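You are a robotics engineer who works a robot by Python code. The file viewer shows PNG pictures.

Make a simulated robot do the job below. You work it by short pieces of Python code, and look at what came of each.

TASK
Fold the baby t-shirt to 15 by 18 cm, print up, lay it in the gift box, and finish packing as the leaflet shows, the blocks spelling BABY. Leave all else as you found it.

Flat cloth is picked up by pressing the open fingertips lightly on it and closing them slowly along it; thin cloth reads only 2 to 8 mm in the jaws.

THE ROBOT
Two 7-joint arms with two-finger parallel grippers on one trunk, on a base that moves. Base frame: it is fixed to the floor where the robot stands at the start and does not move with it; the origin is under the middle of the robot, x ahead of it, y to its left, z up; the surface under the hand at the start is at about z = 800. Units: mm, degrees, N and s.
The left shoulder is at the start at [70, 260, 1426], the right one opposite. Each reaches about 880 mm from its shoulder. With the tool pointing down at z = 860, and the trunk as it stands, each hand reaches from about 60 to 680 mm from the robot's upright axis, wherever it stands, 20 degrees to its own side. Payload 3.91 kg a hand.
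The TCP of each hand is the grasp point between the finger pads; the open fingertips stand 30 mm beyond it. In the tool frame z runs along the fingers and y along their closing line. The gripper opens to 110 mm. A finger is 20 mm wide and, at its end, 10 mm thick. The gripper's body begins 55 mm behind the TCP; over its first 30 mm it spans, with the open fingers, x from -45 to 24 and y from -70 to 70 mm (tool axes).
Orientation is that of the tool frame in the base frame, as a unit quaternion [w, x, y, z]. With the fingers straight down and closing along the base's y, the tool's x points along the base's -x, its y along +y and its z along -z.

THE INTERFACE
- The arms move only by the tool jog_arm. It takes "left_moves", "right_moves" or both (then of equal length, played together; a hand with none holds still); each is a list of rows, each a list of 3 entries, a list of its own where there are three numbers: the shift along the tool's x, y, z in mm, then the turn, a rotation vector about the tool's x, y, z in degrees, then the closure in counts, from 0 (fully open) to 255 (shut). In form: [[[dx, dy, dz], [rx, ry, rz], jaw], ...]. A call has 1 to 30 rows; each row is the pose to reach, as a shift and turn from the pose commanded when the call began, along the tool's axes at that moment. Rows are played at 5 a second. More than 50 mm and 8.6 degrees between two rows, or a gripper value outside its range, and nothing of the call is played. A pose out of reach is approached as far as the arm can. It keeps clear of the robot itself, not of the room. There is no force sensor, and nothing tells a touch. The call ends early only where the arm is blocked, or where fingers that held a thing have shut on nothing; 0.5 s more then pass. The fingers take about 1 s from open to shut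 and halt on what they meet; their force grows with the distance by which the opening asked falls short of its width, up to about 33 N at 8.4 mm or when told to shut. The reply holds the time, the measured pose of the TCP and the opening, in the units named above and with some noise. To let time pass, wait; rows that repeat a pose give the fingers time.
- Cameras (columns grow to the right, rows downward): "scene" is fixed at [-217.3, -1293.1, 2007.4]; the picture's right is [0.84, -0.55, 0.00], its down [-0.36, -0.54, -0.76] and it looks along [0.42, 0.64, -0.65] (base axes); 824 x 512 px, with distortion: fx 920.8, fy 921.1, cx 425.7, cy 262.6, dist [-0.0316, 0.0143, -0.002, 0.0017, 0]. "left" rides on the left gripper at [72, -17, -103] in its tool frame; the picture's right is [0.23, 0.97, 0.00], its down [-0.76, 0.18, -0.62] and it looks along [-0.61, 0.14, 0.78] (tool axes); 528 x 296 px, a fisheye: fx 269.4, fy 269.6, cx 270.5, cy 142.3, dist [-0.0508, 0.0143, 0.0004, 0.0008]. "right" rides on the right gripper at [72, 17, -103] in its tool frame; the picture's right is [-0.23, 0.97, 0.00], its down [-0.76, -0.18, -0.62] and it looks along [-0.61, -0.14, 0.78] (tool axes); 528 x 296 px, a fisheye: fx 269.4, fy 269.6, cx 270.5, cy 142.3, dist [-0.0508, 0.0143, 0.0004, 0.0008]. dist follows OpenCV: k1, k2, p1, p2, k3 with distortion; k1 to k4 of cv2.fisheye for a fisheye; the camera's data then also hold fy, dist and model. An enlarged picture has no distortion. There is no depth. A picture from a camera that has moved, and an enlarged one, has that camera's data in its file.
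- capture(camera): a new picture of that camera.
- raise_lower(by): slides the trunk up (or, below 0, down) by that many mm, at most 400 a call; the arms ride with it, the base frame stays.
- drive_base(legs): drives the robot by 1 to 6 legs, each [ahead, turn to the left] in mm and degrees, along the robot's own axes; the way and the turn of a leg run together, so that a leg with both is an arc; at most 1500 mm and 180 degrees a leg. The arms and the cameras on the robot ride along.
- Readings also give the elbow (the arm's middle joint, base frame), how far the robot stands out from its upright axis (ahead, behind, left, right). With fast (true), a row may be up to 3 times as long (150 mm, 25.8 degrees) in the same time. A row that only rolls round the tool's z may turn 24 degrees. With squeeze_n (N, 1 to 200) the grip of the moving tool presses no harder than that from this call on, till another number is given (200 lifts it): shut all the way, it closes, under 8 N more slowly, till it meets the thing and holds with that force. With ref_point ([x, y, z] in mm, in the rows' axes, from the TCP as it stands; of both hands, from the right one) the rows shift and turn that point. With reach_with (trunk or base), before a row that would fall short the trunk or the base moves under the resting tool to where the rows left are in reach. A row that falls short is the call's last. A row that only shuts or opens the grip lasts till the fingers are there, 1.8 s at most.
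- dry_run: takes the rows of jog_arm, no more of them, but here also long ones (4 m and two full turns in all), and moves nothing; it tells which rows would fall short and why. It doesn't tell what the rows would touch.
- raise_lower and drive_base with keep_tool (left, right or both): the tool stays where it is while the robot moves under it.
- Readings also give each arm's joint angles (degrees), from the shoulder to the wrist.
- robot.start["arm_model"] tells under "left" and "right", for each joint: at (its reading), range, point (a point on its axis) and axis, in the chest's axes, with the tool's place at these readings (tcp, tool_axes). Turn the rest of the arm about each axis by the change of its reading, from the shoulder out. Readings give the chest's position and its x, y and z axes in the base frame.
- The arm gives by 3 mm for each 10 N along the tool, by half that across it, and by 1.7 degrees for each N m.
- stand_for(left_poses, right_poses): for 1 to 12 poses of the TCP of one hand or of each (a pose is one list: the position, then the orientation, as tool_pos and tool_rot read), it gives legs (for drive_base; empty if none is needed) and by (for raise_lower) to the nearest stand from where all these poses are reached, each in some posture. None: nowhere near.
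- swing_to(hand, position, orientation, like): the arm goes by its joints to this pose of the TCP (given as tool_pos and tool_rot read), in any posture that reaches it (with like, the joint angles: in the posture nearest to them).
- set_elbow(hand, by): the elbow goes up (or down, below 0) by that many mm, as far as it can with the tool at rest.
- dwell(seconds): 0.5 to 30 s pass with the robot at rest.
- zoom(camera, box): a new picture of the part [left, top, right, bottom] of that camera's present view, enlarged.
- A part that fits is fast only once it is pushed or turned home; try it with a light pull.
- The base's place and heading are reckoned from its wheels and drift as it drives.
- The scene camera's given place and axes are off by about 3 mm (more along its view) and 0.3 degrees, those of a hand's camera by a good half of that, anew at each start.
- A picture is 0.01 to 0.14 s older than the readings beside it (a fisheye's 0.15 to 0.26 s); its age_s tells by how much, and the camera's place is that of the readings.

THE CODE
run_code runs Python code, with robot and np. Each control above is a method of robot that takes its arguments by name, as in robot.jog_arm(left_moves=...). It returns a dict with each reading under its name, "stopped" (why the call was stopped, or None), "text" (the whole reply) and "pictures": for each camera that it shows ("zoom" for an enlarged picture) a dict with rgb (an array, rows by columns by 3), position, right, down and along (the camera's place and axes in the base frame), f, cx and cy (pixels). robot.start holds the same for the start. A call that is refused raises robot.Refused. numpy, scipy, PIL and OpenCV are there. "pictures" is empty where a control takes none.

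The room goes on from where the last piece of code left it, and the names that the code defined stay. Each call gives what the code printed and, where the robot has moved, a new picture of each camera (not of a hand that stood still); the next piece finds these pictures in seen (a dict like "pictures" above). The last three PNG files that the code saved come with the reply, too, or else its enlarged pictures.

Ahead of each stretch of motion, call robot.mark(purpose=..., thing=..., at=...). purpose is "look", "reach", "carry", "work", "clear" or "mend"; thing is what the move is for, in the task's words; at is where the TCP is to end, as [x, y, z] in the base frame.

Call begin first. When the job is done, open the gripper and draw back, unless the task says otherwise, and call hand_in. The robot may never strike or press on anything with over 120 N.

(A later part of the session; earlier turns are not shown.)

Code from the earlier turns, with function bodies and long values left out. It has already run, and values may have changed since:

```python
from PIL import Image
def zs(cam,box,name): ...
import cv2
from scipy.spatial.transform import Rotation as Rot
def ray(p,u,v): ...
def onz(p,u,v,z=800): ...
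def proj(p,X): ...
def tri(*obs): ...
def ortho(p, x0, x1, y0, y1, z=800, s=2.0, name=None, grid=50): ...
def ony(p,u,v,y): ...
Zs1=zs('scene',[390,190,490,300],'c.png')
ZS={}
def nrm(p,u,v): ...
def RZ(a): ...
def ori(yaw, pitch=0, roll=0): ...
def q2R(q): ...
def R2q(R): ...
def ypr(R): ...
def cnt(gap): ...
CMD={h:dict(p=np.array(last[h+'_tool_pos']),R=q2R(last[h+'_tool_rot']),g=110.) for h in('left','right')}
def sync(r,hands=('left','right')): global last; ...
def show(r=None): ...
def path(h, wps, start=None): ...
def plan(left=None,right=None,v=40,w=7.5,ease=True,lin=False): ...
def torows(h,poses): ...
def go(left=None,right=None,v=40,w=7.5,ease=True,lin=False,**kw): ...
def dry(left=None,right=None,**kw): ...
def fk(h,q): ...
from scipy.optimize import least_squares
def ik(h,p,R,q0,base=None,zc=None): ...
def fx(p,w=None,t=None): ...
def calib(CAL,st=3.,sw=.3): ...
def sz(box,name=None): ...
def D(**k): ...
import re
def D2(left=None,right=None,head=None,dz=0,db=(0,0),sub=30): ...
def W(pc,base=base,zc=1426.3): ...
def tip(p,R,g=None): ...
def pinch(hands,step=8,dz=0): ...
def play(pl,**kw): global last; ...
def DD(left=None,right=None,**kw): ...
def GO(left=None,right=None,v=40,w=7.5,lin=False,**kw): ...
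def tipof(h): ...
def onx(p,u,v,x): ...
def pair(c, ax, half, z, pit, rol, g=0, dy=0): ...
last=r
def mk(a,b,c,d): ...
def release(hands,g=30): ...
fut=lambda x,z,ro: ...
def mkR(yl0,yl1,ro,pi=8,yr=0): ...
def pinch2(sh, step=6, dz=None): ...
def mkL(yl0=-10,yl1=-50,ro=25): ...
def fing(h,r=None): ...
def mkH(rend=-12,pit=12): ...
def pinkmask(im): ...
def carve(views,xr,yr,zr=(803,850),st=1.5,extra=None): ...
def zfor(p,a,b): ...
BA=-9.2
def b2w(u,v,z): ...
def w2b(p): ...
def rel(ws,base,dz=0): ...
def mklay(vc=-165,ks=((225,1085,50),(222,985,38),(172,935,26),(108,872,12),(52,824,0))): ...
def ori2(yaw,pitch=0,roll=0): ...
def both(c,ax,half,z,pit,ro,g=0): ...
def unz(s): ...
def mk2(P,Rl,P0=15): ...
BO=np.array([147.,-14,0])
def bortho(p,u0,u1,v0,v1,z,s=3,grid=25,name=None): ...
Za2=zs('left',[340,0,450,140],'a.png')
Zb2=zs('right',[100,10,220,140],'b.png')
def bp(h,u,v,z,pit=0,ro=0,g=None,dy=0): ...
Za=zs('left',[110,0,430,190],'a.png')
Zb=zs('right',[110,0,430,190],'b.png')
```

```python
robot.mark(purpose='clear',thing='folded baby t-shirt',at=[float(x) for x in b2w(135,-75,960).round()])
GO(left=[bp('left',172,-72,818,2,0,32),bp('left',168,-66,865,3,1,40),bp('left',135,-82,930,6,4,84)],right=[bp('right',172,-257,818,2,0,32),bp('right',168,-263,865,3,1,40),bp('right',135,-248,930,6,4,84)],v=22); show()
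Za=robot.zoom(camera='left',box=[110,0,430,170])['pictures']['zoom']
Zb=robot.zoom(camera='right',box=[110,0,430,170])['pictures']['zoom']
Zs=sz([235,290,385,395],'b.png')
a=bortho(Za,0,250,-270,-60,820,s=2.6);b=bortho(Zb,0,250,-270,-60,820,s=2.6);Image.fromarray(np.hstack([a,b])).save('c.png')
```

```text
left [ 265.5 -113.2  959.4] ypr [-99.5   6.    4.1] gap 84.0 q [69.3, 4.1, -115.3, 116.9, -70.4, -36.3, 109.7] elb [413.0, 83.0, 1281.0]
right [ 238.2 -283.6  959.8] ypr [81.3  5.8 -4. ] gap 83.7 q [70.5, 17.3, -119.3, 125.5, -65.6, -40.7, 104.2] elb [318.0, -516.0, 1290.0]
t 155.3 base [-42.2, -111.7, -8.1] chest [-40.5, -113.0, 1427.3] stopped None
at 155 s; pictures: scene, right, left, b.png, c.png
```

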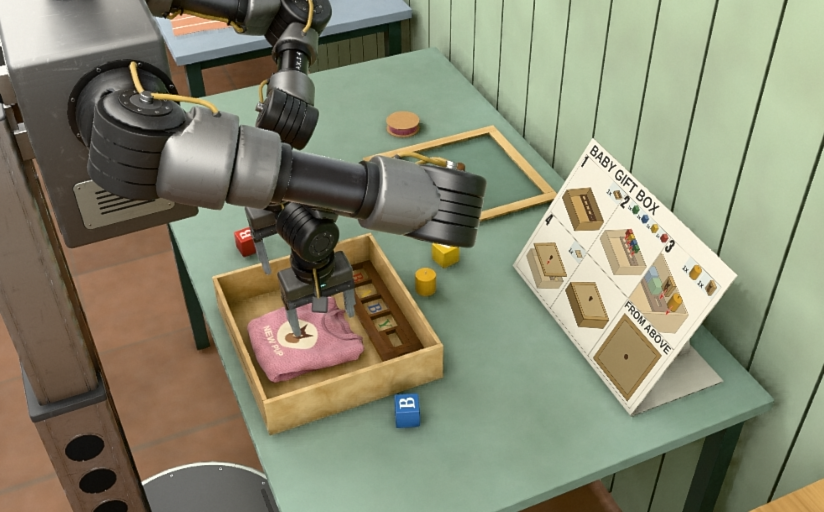

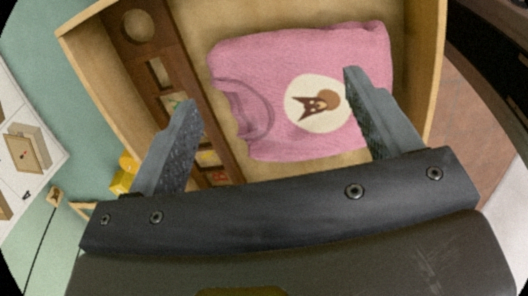

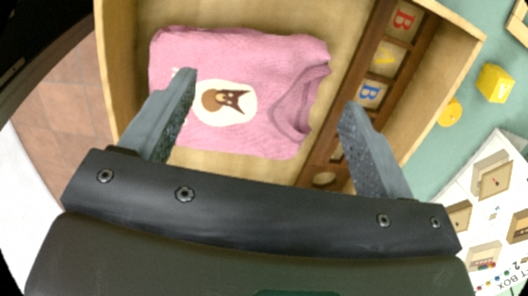

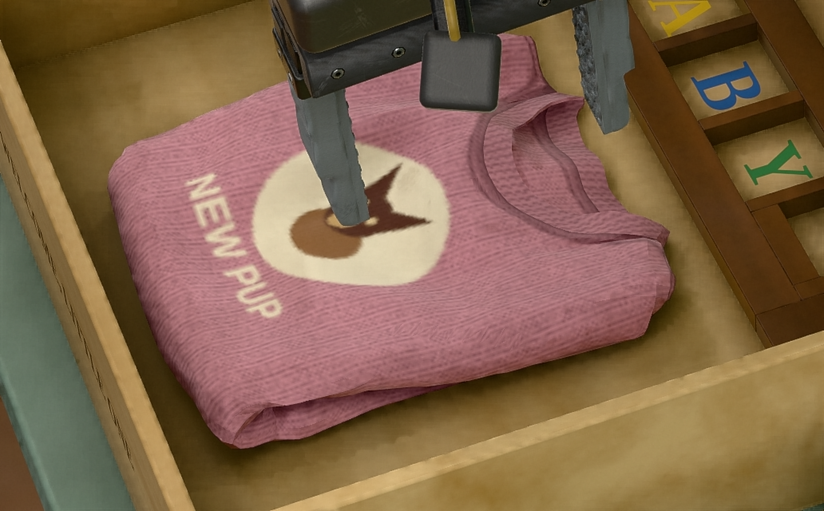

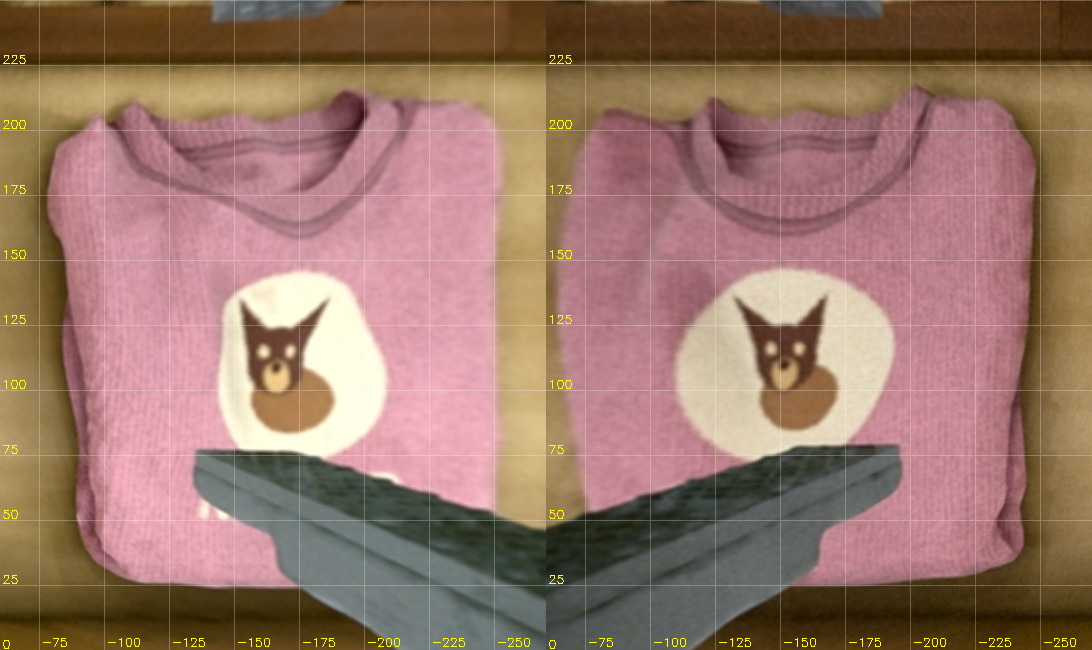

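```python
robot.mark(purpose='mend',thing='folded baby t-shirt (press the spread sides back in)',at=[float(x) for x in b2w(163,-100,842).round()])
GO(left=[bp('left',160,-62,880,4,1,44),bp('left',163,-60,848,4,0,40),bp('left',163,-61,814,4,0,40)],right=[bp('right',160,-264,880,4,1,44),bp('right',163,-266,848,4,0,40),bp('right',163,-265,814,4,0,40)],v=24)
GO(left=[bp('left',163,-101,811.5,4,0,40)],right=[bp('right',163,-229,811.5,4,0,40)],v=7); show()
Za=zs('left',[110,0,430,190],'a.png')
Zb=zs('right',[110,0,430,190],'b.png')
Zs=sz([235,290,385,395],'c.png')
```

```text
left [ 291.8 -137.6  841.2] ypr [-99.2   4.1   0. ] gap 39.1 q [57.9, 2.6, -117.1, 87.3, -55.1, -30.2, 80.9] elb [375.0, 79.0, 1213.0]
right [ 270.7 -268.2  841.2] ypr [81.1  3.9  0.1] gap 38.9 q [58.5, 15.4, -118.3, 96.6, -51.2, -33.2, 76.4] elb [287.0, -499.0, 1220.0]
t 159.2 base [-42.2, -111.7, -8.1] chest [-40.4, -112.6, 1427.0] stopped None
at 159 s; pictures: scene, right, left, a.png, b.png, c.png
```

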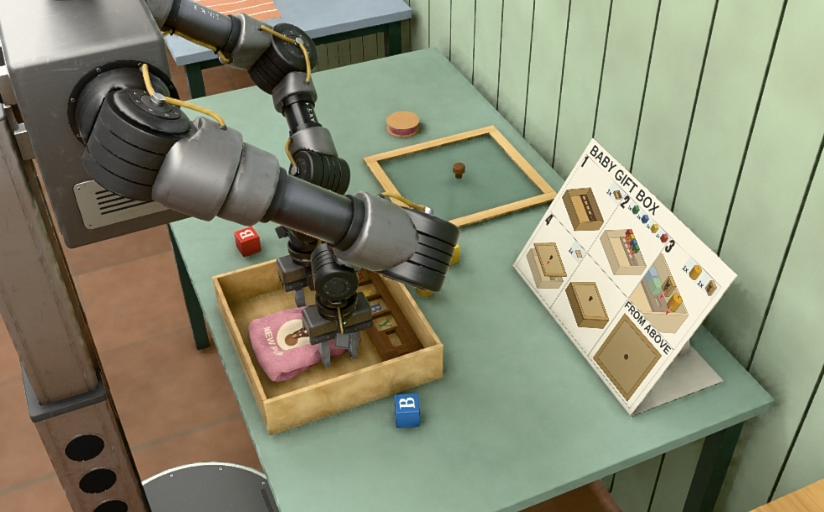

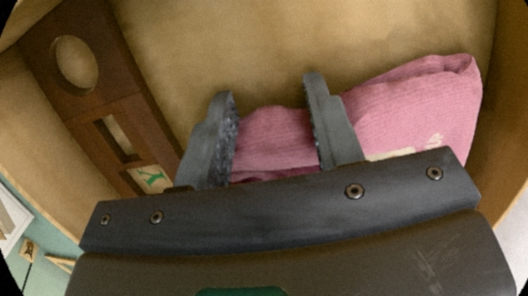

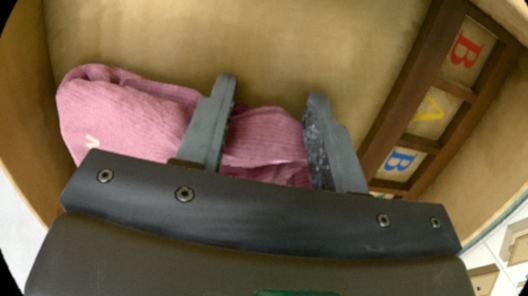

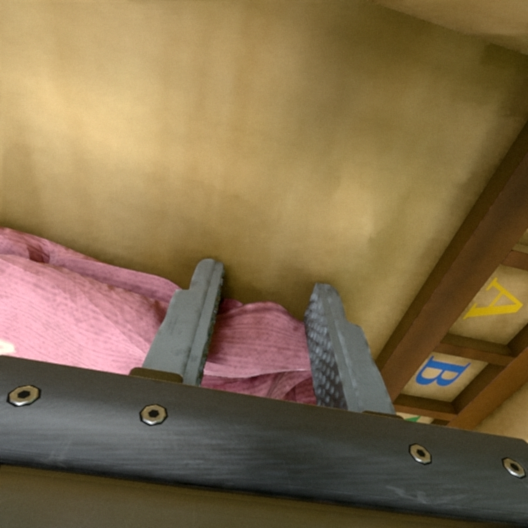

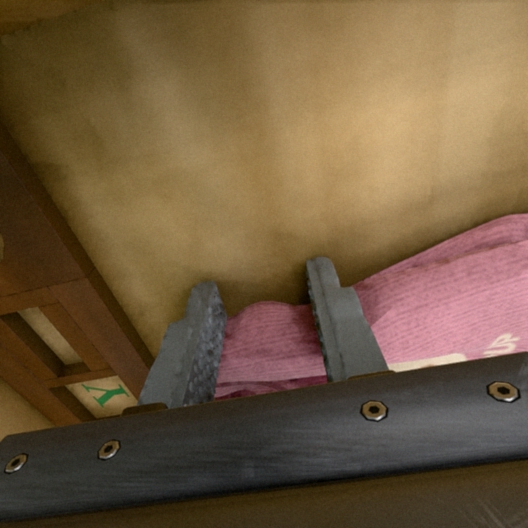

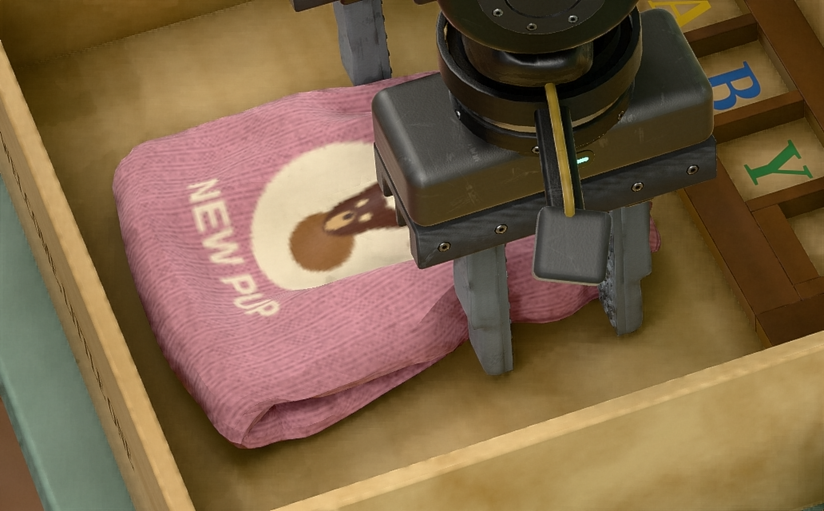

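```python
robot.mark(purpose='clear',thing='folded baby t-shirt',at=[float(x) for x in b2w(135,-80,960).round()])
GO(left=[bp('left',163,-72,812,4,0,40)],right=[bp('right',163,-257,812,4,0,40)],v=7)
GO(left=[bp('left',162,-68,865,4,1,44),bp('left',135,-82,930,6,4,84)],right=[bp('right',162,-261,865,4,1,44),bp('right',135,-248,930,6,4,84)],v=26); show()
def meas(z=820):
    global Za,Zb,Zs
    Za=robot.zoom(camera='left',box=[110,0,430,170])['pictures']['zoom']
    Zb=robot.zoom(camera='right',box=[110,0,430,170])['pictures']['zoom']
    Zs=sz([235,290,385,395],'b.png')
    a=bortho(Za,0,250,-270,-60,z,s=2.6);b=bortho(Zb,0,250,-270,-60,z,s=2.6);Image.fromarray(np.hstack([a,b])).save('c.png')
meas()
```

```text
left [ 265.4 -113.2  960. ] ypr [-99.4   5.9   4.3] gap 83.7 q [68.9, 4.1, -114.7, 117.0, -71.5, -36.7, 110.3] elb [412.0, 83.0, 1279.0]
right [ 237.5 -283.8  960.1] ypr [81.3  5.9 -3.9] gap 84.4 q [69.8, 17.9, -118.2, 125.5, -66.5, -40.6, 103.9] elb [315.0, -519.0, 1287.0]
t 162.4 base [-42.2, -111.7, -8.1] chest [-40.4, -113.0, 1427.4] stopped None
at 162 s; pictures: scene, right, left, b.png, c.png
```

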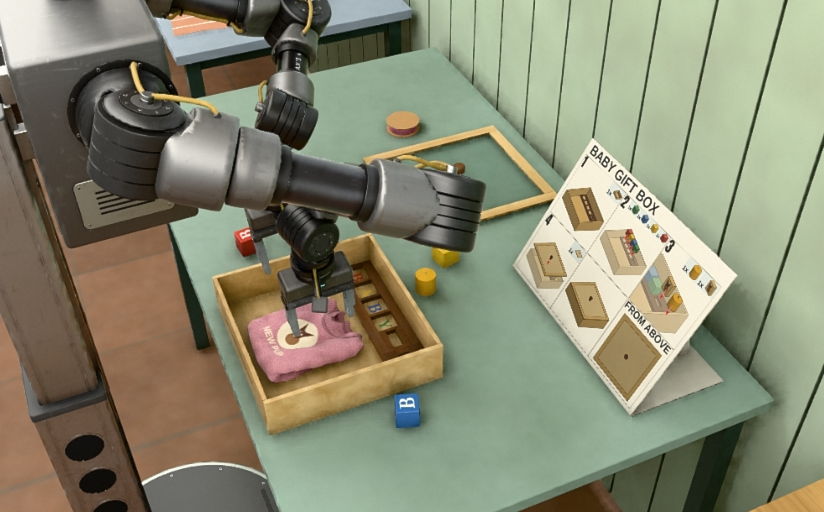

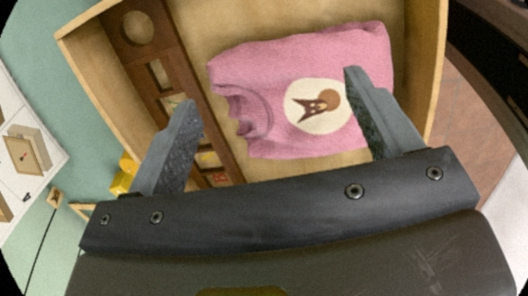

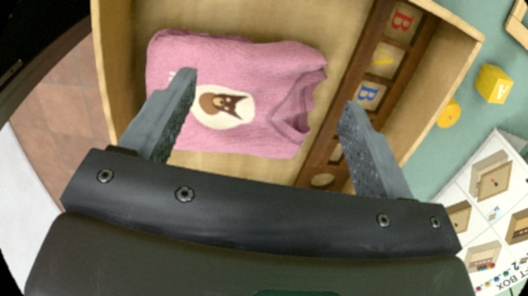

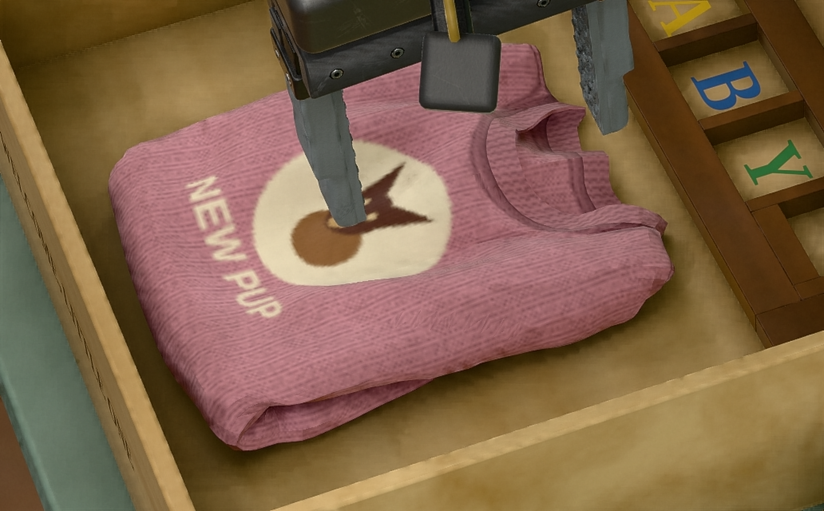

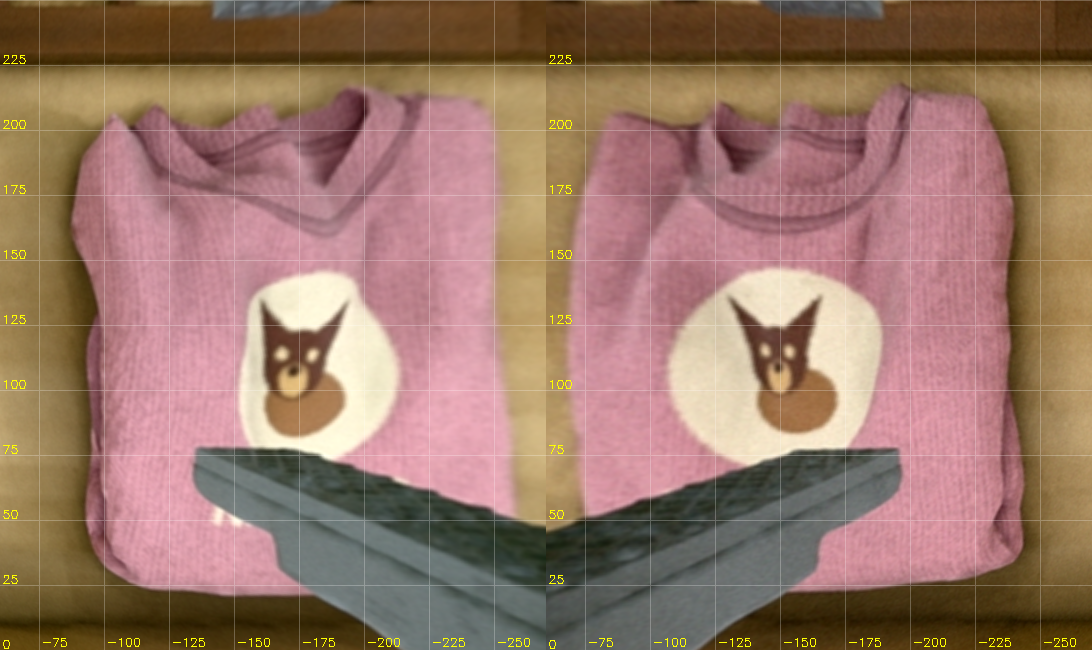

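```python
from scipy import ndimage as ndi
def bgmask(im):
    im=cv2.GaussianBlur(im,(3,3),0);r,g,b=[im[...,i].astype(float) for i in range(3)]
    pink=(r>g*1.15)&(b>g*0.93)&(r>45)
    lab,n=ndi.label(pink);pink=lab==(np.argmax(np.bincount(lab.ravel())[1:])+1)
    grey=(np.abs(r-g)<0.16*g+4)&(np.abs(b-g)<0.18*g+4)&(g<190)
    obj=ndi.binary_fill_holes(ndi.binary_closing(pink|ndi.binary_opening(grey,iterations=2),iterations=2))
    return ~obj
def carveb(views,name='a.png'):
    us=np.arange(8,232,1.);vs=np.arange(-275,-55,1.);zz=np.arange(810,862,2.)
    G=np.stack(np.meshgrid(us,vs,zz,indexing='ij'),-1);sh=G.shape[:3];G=G.reshape(-1,3);Wd=G@RZ(BA).T+BO;keep=np.ones(len(G),bool)
    for p in views:
        bg=bgmask(p['rgb']);uv=np.round(proj(p,Wd)).astype(int);ins=(uv[:,0]>=0)&(uv[:,0]<bg.shape[1])&(uv[:,1]>=0)&(uv[:,1]<bg.shape[0])
        k=np.ones(len(G),bool);k[ins]=~bg[uv[ins,1],uv[ins,0]];keep&=k
    K=keep.reshape(sh)
    for z0,z1 in((812,822),(820,832),(830,842)):
        m=K[:,:,(zz>=z0)&(zz<=z1)].any(2);m=ndi.binary_opening(m,iterations=1);lab,n=ndi.label(m);m=lab==(np.argmax(np.bincount(lab.ravel())[1:])+1)
        pts=np.argwhere(m).astype(np.float32);rc=cv2.minAreaRect(pts);print(z0,z1,np.round(rc[1],0),round(rc[2],1),'u',us[m.any(1)][[0,-1]],'v',vs[m.any(0)][[0,-1]],'fill',round(m.sum()/rc[1][0]/rc[1][1],2))
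    Image.fromarray((np.kron(K[::-1,::-1,1:12].mean(2),np.ones((3,3)))*255).astype(np.uint8)).save(name)
# shift scene camera into the present odometry frame
def fs(p,d=(3,-2,0)):
    q=dict(p);q['position']=p['position']+np.array(d,float);return q
carveb([Za,Zb,fs(Zs)])
```

```text
812 822 [190. 152.] 2.5 u [ 26. 216.] v [-244.  -88.] fill 0.91
820 832 [189. 157.] 2.6 u [ 25. 215.] v [-246.  -85.] fill 0.9
830 842 [181. 157.] 2.6 u [ 25. 208.] v [-246.  -85.] fill 0.92
at 162 s; pictures: a.png
```

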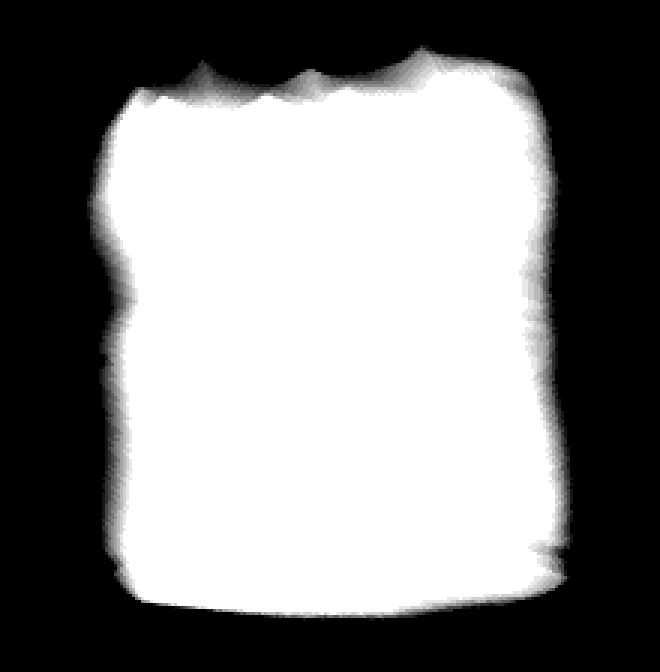

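```python
Ta=robot.zoom(camera='left',box=[300,0,450,150])['pictures']['zoom']
Tb=robot.zoom(camera='right',box=[90,0,240,150])['pictures']['zoom']
a=bortho(Ta,220,320,-330,0,818.3,s=4,grid=10);b=bortho(Tb,220,320,-330,0,818.3,s=4,grid=10)
c=bortho(fs(fx(ZS['tray'])),220,320,-330,0,818.3,s=4,grid=10)
Image.fromarray(np.vstack([a,b,c])).save('a.png')
G_=fs(fx(ZS['rg']));Bl=fs(fx(ZS['blue']));Y_=fs(fx(Zs1))
a=ortho(G_,230,410,40,170,z=838,s=4,grid=20);b=ortho(Bl,230,410,-490,-370,z=838,s=4,grid=20);c=ortho(Y_,470,650,-220,-100,z=838,s=4,grid=20)
Image.fromarray(np.hstack([a,c,b])).save('b.png')
```

```text
at 162 s; pictures: a.png, b.png
```

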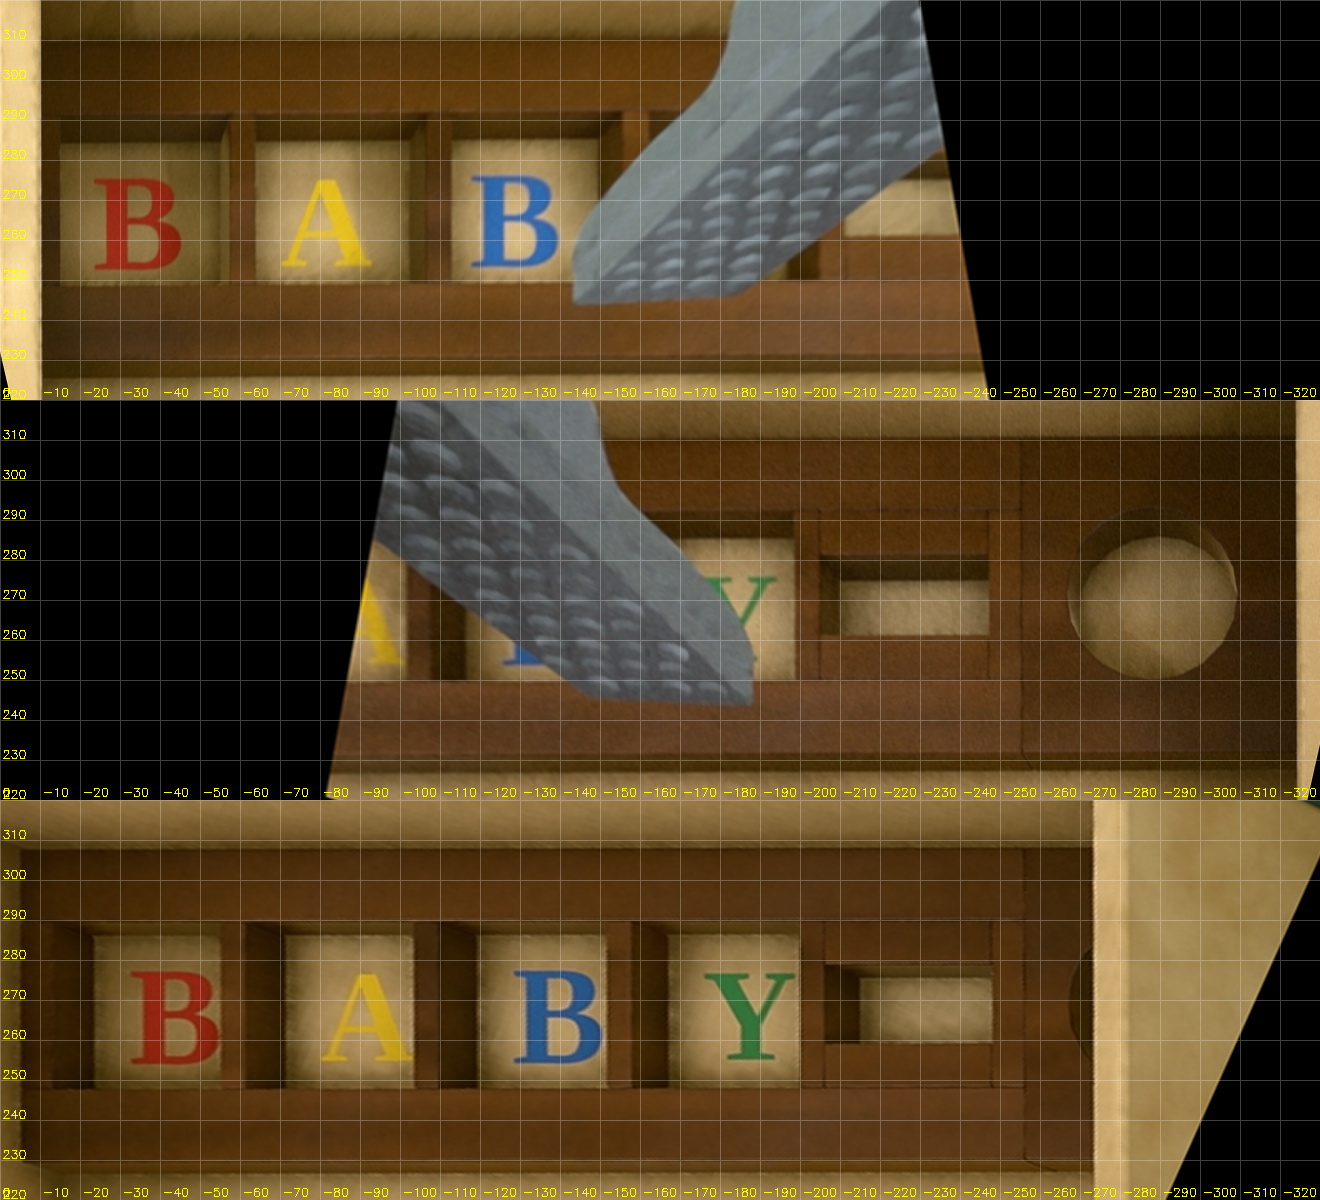

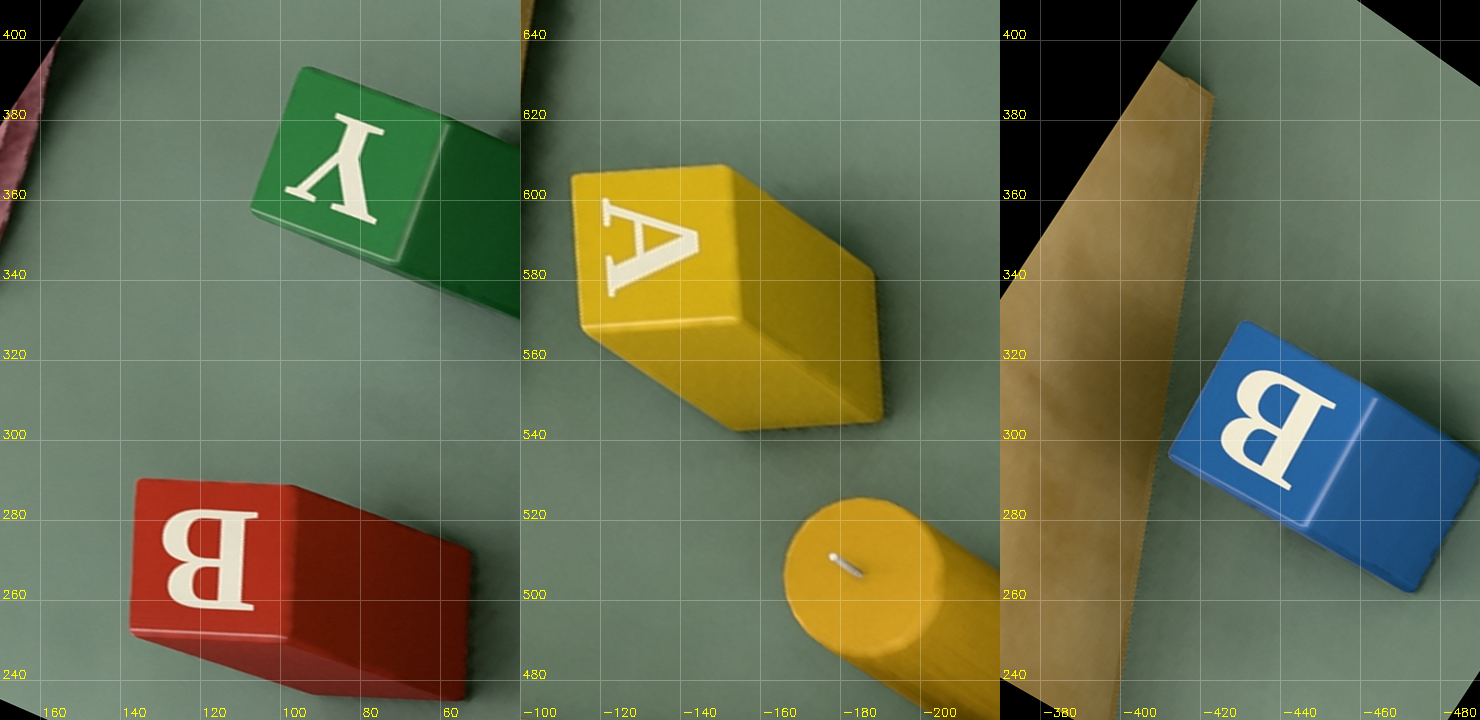

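```python
def tframe(p,h,r=None):
    r=r or last; P=np.array(r[h+'_tool_pos']);R=q2R(r[h+'_tool_rot']);q=dict(p)
    for k in('right','down','along'): q[k]=R.T@np.array(p[k])
    q['position']=R.T@(np.array(p['position'])-P);return q
def planeview(p,o,ea,eb,ra,rb,s=6,grid=5):
    A,B_=np.meshgrid(np.arange(ra[0],ra[1],1/s)+.5/s,np.arange(rb[0],rb[1],1/s)+.5/s)
    P=np.array(o)+A.reshape(-1,1)*ea+B_.reshape(-1,1)*eb
    uv=proj(p,P).astype(np.float32).reshape(*A.shape,2);im=cv2.remap(np.ascontiguousarray(p['rgb']),uv[...,0],uv[...,1],cv2.INTER_CUBIC);ov=im.copy()
    for a in range(int(np.ceil(ra[0]/grid))*grid,int(ra[1]),grid):
        c=int((a-ra[0])*s);cv2.line(ov,(c,0),(c,im.shape[0]),(255,255,255),1)
    for b in range(int(np.ceil(rb[0]/grid))*grid,int(rb[1]),grid):
        c=int((b-rb[0])*s);cv2.line(ov,(0,c),(im.shape[1],c),(255,255,255),1)
    im=cv2.addWeighted(im,.75,ov,.25,0)
    for a in range(int(np.ceil(ra[0]/10))*10,int(ra[1]),10): cv2.putText(im,str(a),(int((a-ra[0])*s)+1,12),0,.4,(255,255,0),1)
    for b in range(int(np.ceil(rb[0]/10))*10,int(rb[1]),10): cv2.putText(im,str(b),(1,int((b-rb[0])*s)-1),0,.4,(255,255,0),1)
    return im
out=[]
for h in('left','right'):
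    p=tframe(robot.zoom(camera=h,box=[110,20,440,230])['pictures']['zoom'],h);print(p['position'],np.round(p['along'],4).tolist(),last[h+'_finger_gap'])
    out.append(planeview(p,[10,0,0],np.array([0,1,0]),np.array([0,0,1]),(-75,75),(-45,40),s=8))
Image.fromarray(np.vstack(out)).save('a.png')
```

```text
[  72.8  -17.9 -102.9] [-0.6072, 0.1423, 0.7816] 83.7
[  71.2   16.4 -103.6] [-0.6063, -0.1431, 0.7822] 84.4
at 162 s; pictures: a.png
```

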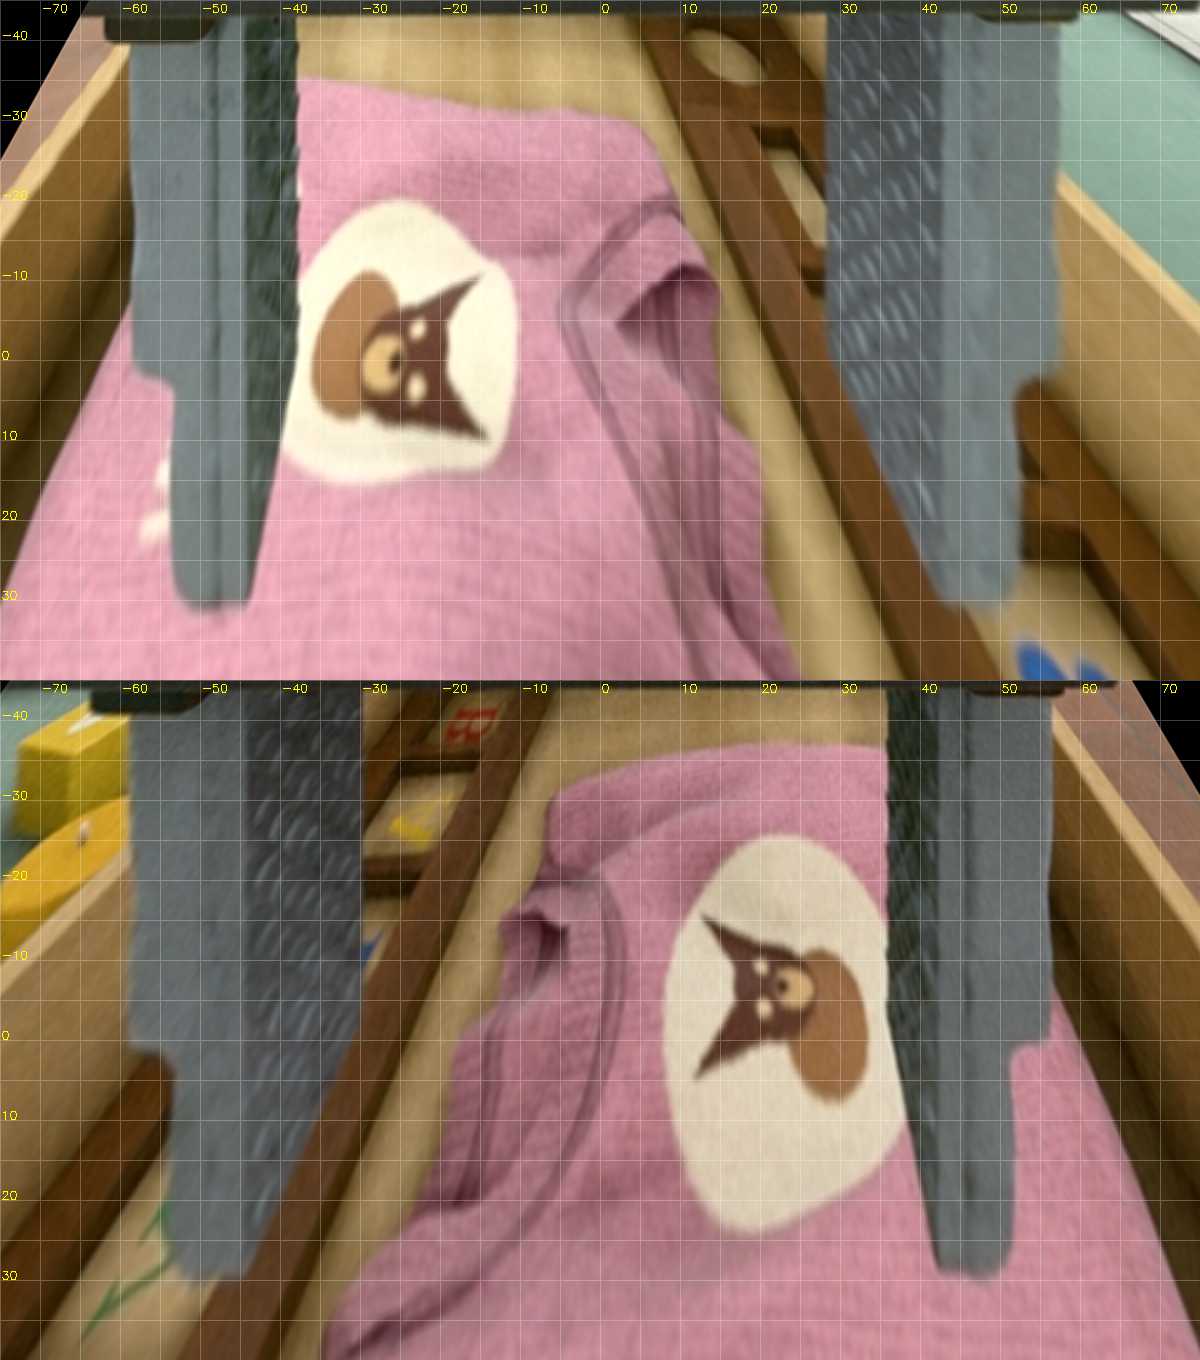

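```python
for i in range(3):
    r=robot.capture(camera='left');print(np.round(r['pictures']['left']['position'],2).tolist(),[k for k in r if k!='pictures'][:5])
print(CMD['left']['p']+CMD['left']['R']@[72,-17,-103])
PK=dict(red=-35.7,yellow=-84,blue=-132.2,green=-180.4)
BLK=dict(red=((269,115),177.3),green=((368,80.5),158.5),yellow=((587,-135.5),-86),blue=((303,-440),150))
def arc(p0,y0,p1,y1,g=None,n=4,zs=None):
    return [tip(np.array(p0)+(np.array(p1)-p0)*s,ori(y0+(y1-y0)*s),g) for s in np.linspace(0,1,n+1)[1:]]
def P3(xy,z): return np.array([xy[0],xy[1],z],float)
cur=tipof('left');cur[2]=925
seq=[]
def blockseq(cur,y,name,yp,yq):
    c=BLK[name][0];s=arc(cur,y,P3(c,915),yp,60,2)+[tip(P3(c,820),ori(yp),60),tip(P3(c,915),ori(yp),0)]
    e=b2w(271.3,PK[name],915);s+=arc(P3(c,915),yp,e,yq,0)+[tip(b2w(271.3,PK[name],829),ori(yq),0),tip(e,ori(yq),46)]
    return s,e
s1,e=blockseq(cur,-99,'red',-92.7,-279.2);s2,e=blockseq(e,-279.2,'green',-291.5,-99.2);s3,e=blockseq(e,-99.2,'yellow',-176,-99.2)
park=[tip((330,-440,915),ori(160),60)]
for p,R,g in s1+s2+s3: pass
q=np.array(last['left_joint angles'])
for p,R,g in s1+s2+s3:
    q,er,pts=ik('left',p,R,q);print(p.round(),ypr(R)[0].round(),q.round(),round(er,1))
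```

```text
[253.7, -27.3, 1053.2] ['stopped', 'text', 'taken']
[253.7, -27.3, 1053.2] ['stopped', 'text', 'taken']
[253.7, -27.3, 1053.2] ['stopped', 'text', 'taken']
[ 255.5  -28.  1053.3]
[268.  -1. 950.] -96.0 [  69.   18. -119.  123.  -71.  -36.  107.] 0.0
[269. 115. 945.] -93.0 [  68.   40. -121.  128.  -62.  -41.   88.] 0.0
[269. 115. 850.] -93.0 [  57.   38. -123.  111.  -44.  -41.   68.] 0.0
[269. 115. 945.] -93.0 [  70.   39. -125.  128.  -59.  -41.   88.] 0.0
[304.  63. 945.] -139.0 [  74.   29. -125.  122.  -59.  -34.   47.] 0.0
[339.  11. 945.] 174.0 [  78.   20. -126.  114.  -56.  -26.    2.] 0.0
[374. -41. 945.] 127.0 [  82.   11. -130.  105.  -51.  -17.  -44.] 0.0
[409. -93. 945.] 81.0 [  87.    0. -137.   94.  -43.   -6.  -89.] 0.0
[409. -93. 859.] 81.0 [  76.   -2. -141.   79.  -38.   -6.  -95.] 0.0
[409. -93. 945.] 81.0 [  87.    0. -137.   94.  -43.   -6.  -89.] 0.0
[389.  -6. 945.] 75.0 [  89.   10. -142.  106.  -39.  -14.  -98.] 0.0
[368.  80. 945.] 69.0 [  89.   23. -147.  114.  -35.  -21. -112.] 0.0
[368.  80. 850.] 69.0 [  76.   20. -147.   98.  -29.  -21. -120.] 0.0
[368.  80. 945.] 69.0 [  89.   23. -146.  114.  -36.  -21. -113.] 0.0
[372.   2. 945.] 117.0 [  85.   15. -135.  109.  -46.  -19.  -57.] 0.0
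[377. -77. 945.] 165.0 [  80.    8. -124.  100.  -56.  -16.   -7.] 0.0
[ 381. -156.  945.] -147.0 [  74.   -1. -114.   86.  -65.  -14.   38.] 0.0
[ 386. -235.  945.] -99.0 [  68.  -11. -105.   67.  -72.  -16.   77.] 0.0
[ 386. -235.  859.] -99.0 [  60.  -16. -112.   49.  -61.  -13.   66.] 0.0
[ 386. -235.  945.] -99.0 [  69.  -11. -106.   67.  -72.  -15.   78.] 0.0
[ 486. -185.  945.] -138.0 [  76.   -9. -119.   57.  -60.    3.   30.] 0.0
[ 587. -136.  945.] -176.0 [  78.  -14. -147.   34.  -43.   33.   -9.] 0.0
[ 587. -136.  850.] -176.0 [  63.  -16. -147.   16.  -41.   31.  -17.] 29.3
[ 587. -136.  945.] -176.0 [  75.  -14. -140.   27.  -51.   30.  -19.] 0.0
[ 541. -137.  945.] -157.0 [  79.   -6. -127.   51.  -55.   12.    6.] 0.0
[ 494. -138.  945.] -138.0 [  78.   -1. -119.   65.  -59.    0.   30.] 0.0
[ 448. -139.  945.] -118.0 [  75.    1. -114.   76.  -63.   -8.   55.] 0.0
[ 401. -140.  945.] -99.0 [  73.    3. -110.   85.  -68.  -16.   81.] 0.0
[ 401. -140.  859.] -99.0 [  64.   -1. -116.   70.  -58.  -16.   71.] 0.0
[ 401. -140.  945.] -99.0 [  73.    2. -111.   85.  -67.  -15.   82.] 0.0
at 162 s; pictures: none, as the robot has not moved
```

```python
def dryk(seqs,dz=0,head=None):
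    b=last['robot x, y, heading'];base=(b[0],b[1],b[2] if head is None else head)
    a={h+'_moves':torows(h,[(p,R,60 if g is None else g) for p,R,g in rel(s,base,dz)]) for h,s in seqs.items()}
    try: r=robot.dry_run(**a)
    except robot.Refused as e: print('refused',e); return
    t=re.sub(r'row (\d+)(, \d+)*, (\d+)',r'rows \1..\3',r['text']).replace('with reach_with the robot looks for a place from which the rows are in reach','');print(dz,head,t[:420])
curR=tipof('right');curR[2]=925
sb,e=blockseq(curR,81,'blue',240,80.8)
for dz in(0,-70,-120):
    dryk({'left':s1+s2},dz);dryk({'left':s3},dz);dryk({'right':sb},dz)
```

```text
0 None left hand would fall short: rows 11..15 (row 11: joint 5, 7 at its end (1 is at the shoulder); short by 19.0 mm and 75.0 degrees; another posture of the arm reaches the last pose; )
0 None left hand would fall short: rows 3..4 (row 3: joint 3 at its end (1 is at the shoulder); short by 67.0 mm and 0.0 degrees; another posture of the arm reaches the last pose; )
0 None every row is in reach
-70 None left hand would fall short: rows 11..15 (row 11: joint 5, 7 at its end (1 is at the shoulder); short by 22.0 mm and 89.0 degrees; another posture of the arm reaches the last pose; )
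-70 None every row is in reach
-70 None every row is in reach
-120 None left hand would fall short: rows 2..15 (row 2: joint 3, 4 at its end (1 is at the shoulder); short by 84.0 mm and 2.0 degrees; another posture of the arm reaches the last pose; )
-120 None every row is in reach
-120 None every row is in reach
at 162 s; pictures: scene
```

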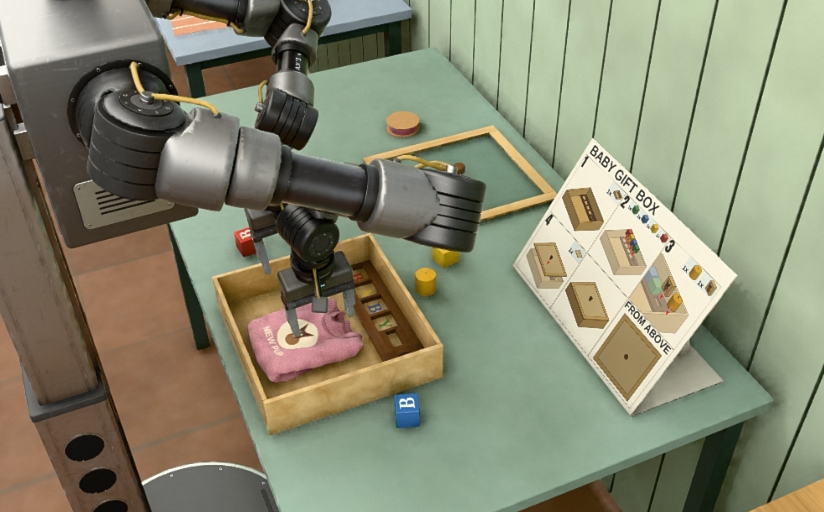

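```python
def torows(h,poses):
    s=CMD[h];out=[];prev=np.zeros(3)
    for p,R,g in poses:
        rv=Rot.from_matrix(s['R'].T@R).as_rotvec(degrees=True);n=np.linalg.norm(rv)
        if n>1e-6:
            c=[rv,rv*(1-360/n)];rv=min(c,key=lambda x:np.linalg.norm(x-prev))
        prev=rv
        out.append([[float(x) for x in s['R'].T@(p-s['p'])],[float(x) for x in rv],int(round(cnt(g)))])
    return out
for dz in(0,-50,-80):
    dryk({'left':s1+s2},dz);dryk({'left':s3},dz)
```

```text
0 None every row is in reach
0 None left hand would fall short: rows 3..4 (row 3: joint 3 at its end (1 is at the shoulder); short by 67.0 mm and 0.0 degrees; another posture of the arm reaches the last pose; )
-50 None every row is in reach
-50 None left hand would fall short: row 3 (row 3: joint 3 at its end (1 is at the shoulder); short by 17.0 mm and 0.0 degrees; another posture of the arm reaches the last pose; )
-80 None every row is in reach
-80 None every row is in reach
at 162 s; pictures: scene
```

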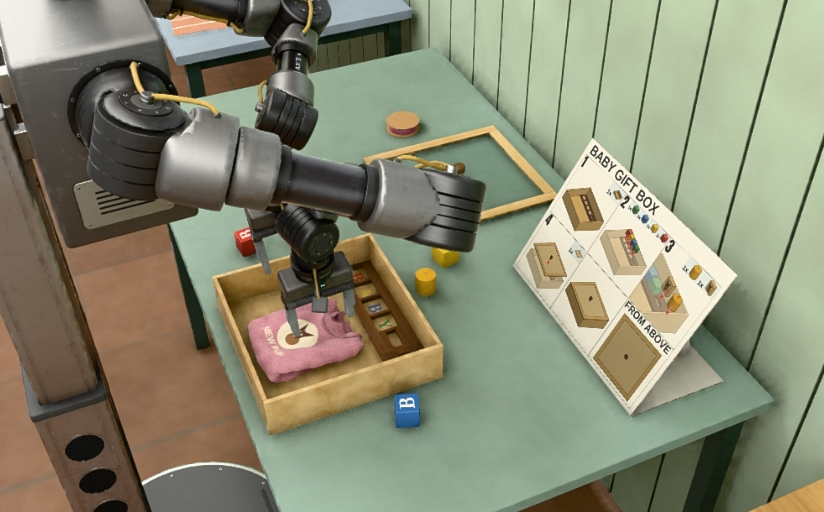

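```python
robot.mark(purpose='reach',thing='red B and blue B blocks',at=[269,115,890])
GO(left=[tip((266,0,938),ori(-96),70),tip((269,115,940),ori(-92.7),62)],right=[tip((275,-370,938),ori(160),70),tip((303,-440,940),ori(240),62)],v=40,w=8)
r=robot.raise_lower(by=-80); sync(r); show()
def fitcube(p,c,yaw,col,z0=800,sz=(40,40,40),name=None,rad=1.5):
    im=cv2.GaussianBlur(p['rgb'],(3,3),0);r,g,b=[im[...,i].astype(float) for i in range(3)]
    m=dict(red=(r>g*1.6)&(r>b*1.6),blue=(b>r*1.35)&(b>g*1.12),green=(g>r*1.6)&(g>b*1.25),yellow=(r>b*1.9)&(g>b*1.6)&(r>g*0.95))[col]
    m=ndi.binary_opening(m,iterations=1);lab,n=ndi.label(m);u,v=proj(p,[c[0],c[1],z0+sz[2]/2])[0]
    ds=[np.hypot(*(np.array(ndi.center_of_mass(lab==i+1))-[v,u]))+(1e4 if (lab==i+1).sum()<500 else 0) for i in range(n)]
    m=ndi.binary_fill_holes(lab==np.argmin(ds)+1)
    cs=max(cv2.findContours(m.astype(np.uint8),cv2.RETR_EXTERNAL,cv2.CHAIN_APPROX_NONE)[0],key=len)[:,0].astype(float)
    cs=cs[(cs.min(1)>1)&(cs.max(1)<526)][::3]
    def hull(x):
        V=np.array([[a*(sz[0]/2-rad*.3),b_*(sz[1]/2-rad*.3),k] for a in(-1,1) for b_ in(-1,1) for k in(rad*.3,sz[2]-rad*.3)])@RZ(x[2]).T+[x[0],x[1],z0]
        uv=proj(p,V);return uv[cv2.convexHull(uv.astype(np.float32),returnPoints=False)[:,0]]
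    def f(x):
        H=hull(x);E=np.roll(H,-1,0)-H;N=np.stack([E[:,1],-E[:,0]],1)/np.linalg.norm(E,axis=1)[:,None]
        if ((H.mean(0)-H)*N).sum()>0:N=-N
        return ((cs[:,None]-H[None])*N[None]).sum(2).max(1)+0.5
    s=least_squares(f,[c[0],c[1],yaw],loss='cauchy',f_scale=2,diff_step=None,x_scale=1)
    ov=p['rgb'].copy();cv2.polylines(ov,[np.round(hull(s.x)).astype(np.int32)],True,(255,255,255),1)
    T=np.array([[a*sz[0]/2,b_*sz[1]/2,sz[2]] for a,b_ in((-1,-1),(-1,1),(1,1),(1,-1))])@RZ(s.x[2]).T+[s.x[0],s.x[1],z0]
    cv2.polylines(ov,[np.round(proj(p,T)).astype(np.int32)],True,(0,255,255),1)
    if name: Image.fromarray(ov).save(name)
    print(col,np.round(s.x,2).tolist(),'median px',round(float(np.median(np.abs(s.fun))),2));return s.x
def zat(h,X,half=70):
    p=robot.capture(camera=h)['pictures'][h];u,v=proj(p,X)[0];half=int(min(half,u,528-u,max(v,30)))
    u=int(u);v=int(v);return robot.zoom(camera=h,box=[u-half,max(0,v-half),u+half,min(296,max(v+half,4))])['pictures']['zoom']
Zred=zat('left',[269,115,825]);Zblue=zat('right',[303,-440,825])
xr=fitcube(Zred,(269,115),177.3,'red',name='a.png');xb=fitcube(Zblue,(303,-440),150,'blue',name='b.png')
```

```text
left [268.5 115.1 889.8] ypr [-92.5   0.1   0.1] gap 62.8 q [71.9, 39.7, -122.7, 133.4, -64.4, -40.0, 94.2] elb [382.0, 313.0, 1236.0]
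right [ 302.7 -440.1  891.5] ypr [-120.1    0.3   -0. ] gap 63.2 q [81.0, 38.3, -122.9, 115.8, -57.2, -22.2, -85.2] elb [264.0, -636.0, 1282.0]
t 169.2 base [-42.2, -111.7, -8.1] chest [-40.8, -112.7, 1347.4] stopped None
red [267.64, 114.83, 177.53] median px 0.94
blue [270.08, -445.06, 136.5] median px 20.37
at 169 s; pictures: scene, right, left, a.png, b.png
```

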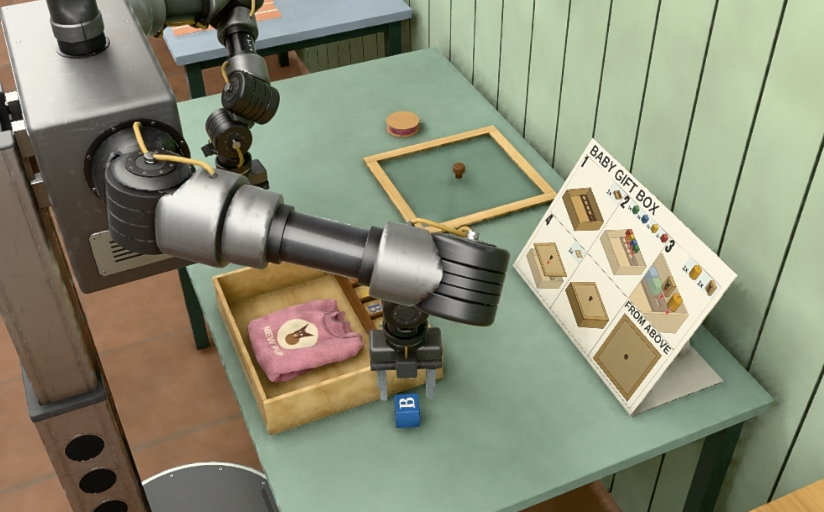

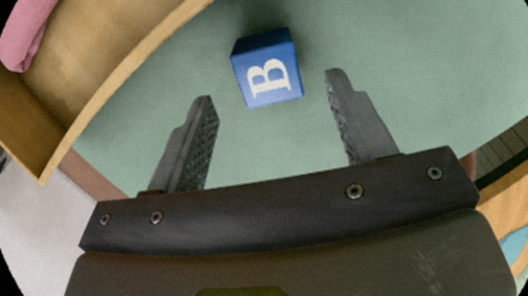

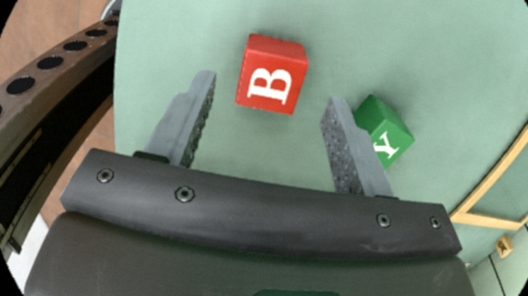

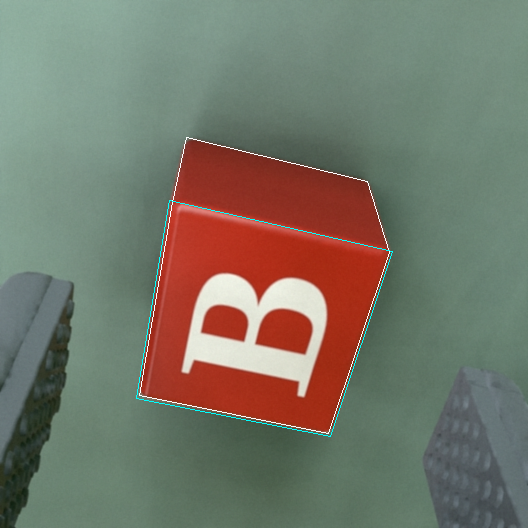

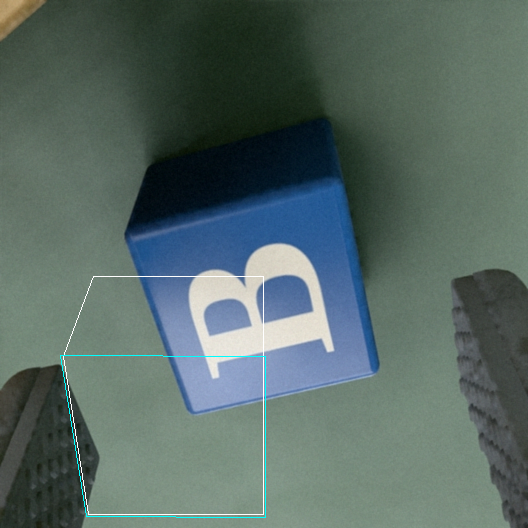

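```python
import inspect
def cmask(im,col):
    im=cv2.GaussianBlur(im,(5,5),0);r,g,b=[im[...,i].astype(float) for i in range(3)]
    return dict(red=(r>g*1.6)&(r>b*1.6),blue=(b>g+9)&(b>r+14),green=(g>r*1.6)&(g>b*1.25),yellow=(r>b*1.9)&(g>b*1.6)&(r>g*0.95))[col]
def fitcube(p,c,yaw,col,z0=800,sz=(40,40,40),name=None,rad=1.5):
    m=ndi.binary_opening(cmask(p['rgb'],col),iterations=2);lab,n=ndi.label(m)
    m=ndi.binary_fill_holes(lab==np.argmax(np.bincount(lab.ravel())[1:])+1)
    cs=max(cv2.findContours(m.astype(np.uint8),cv2.RETR_EXTERNAL,cv2.CHAIN_APPROX_NONE)[0],key=len)[:,0].astype(float)
    cs=cs[(cs.min(1)>1)&(cs.max(1)<526)][::3]
    def hull(x):
        V=np.array([[a*(sz[0]/2-rad*.3),b_*(sz[1]/2-rad*.3),k] for a in(-1,1) for b_ in(-1,1) for k in(rad*.3,sz[2]-rad*.3)])@RZ(x[2]).T+[x[0],x[1],z0]
        uv=proj(p,V);return uv[cv2.convexHull(uv.astype(np.float32),returnPoints=False)[:,0]]
    def f(x):
        H=hull(x);E=np.roll(H,-1,0)-H;N=np.stack([E[:,1],-E[:,0]],1)/np.linalg.norm(E,axis=1)[:,None]
        if ((H.mean(0)-H)*N).sum()>0:N=-N
        return ((cs[:,None]-H[None])*N[None]).sum(2).max(1)+0.5
    s=least_squares(f,[c[0],c[1],yaw],loss='soft_l1',f_scale=2);s=least_squares(f,s.x,loss='cauchy',f_scale=1.5)
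    ov=p['rgb'].copy();cv2.polylines(ov,[np.round(hull(s.x)).astype(np.int32)],True,(255,255,255),1)
    T=np.array([[a*sz[0]/2,b_*sz[1]/2,sz[2]] for a,b_ in((-1,-1),(-1,1),(1,1),(1,-1))])@RZ(s.x[2]).T+[s.x[0],s.x[1],z0]
    cv2.polylines(ov,[np.round(proj(p,T)).astype(np.int32)],True,(0,255,255),1)
    if name: Image.fromarray(ov).save(name)
    print(col,np.round(s.x,2).tolist(),'median px',round(float(np.median(np.abs(s.fun))),2));return s.x
xb=fitcube(Zblue,(303,-440),150,'blue',name='b.png')
print(Zred['position'],CMD['left']['p']+CMD['left']['R']@[72,-17,-103],Zblue['position'],CMD['right']['p']+CMD['right']['R']@[72,17,-103])
```

```text
blue [304.46, -436.65, 151.08] median px 1.8
[253.6 189.  992.3] [254.5 187.9 992.7] [ 354.4 -384.6  995.1] [ 353.8 -385.9  994.2]
at 169 s; pictures: b.png
```

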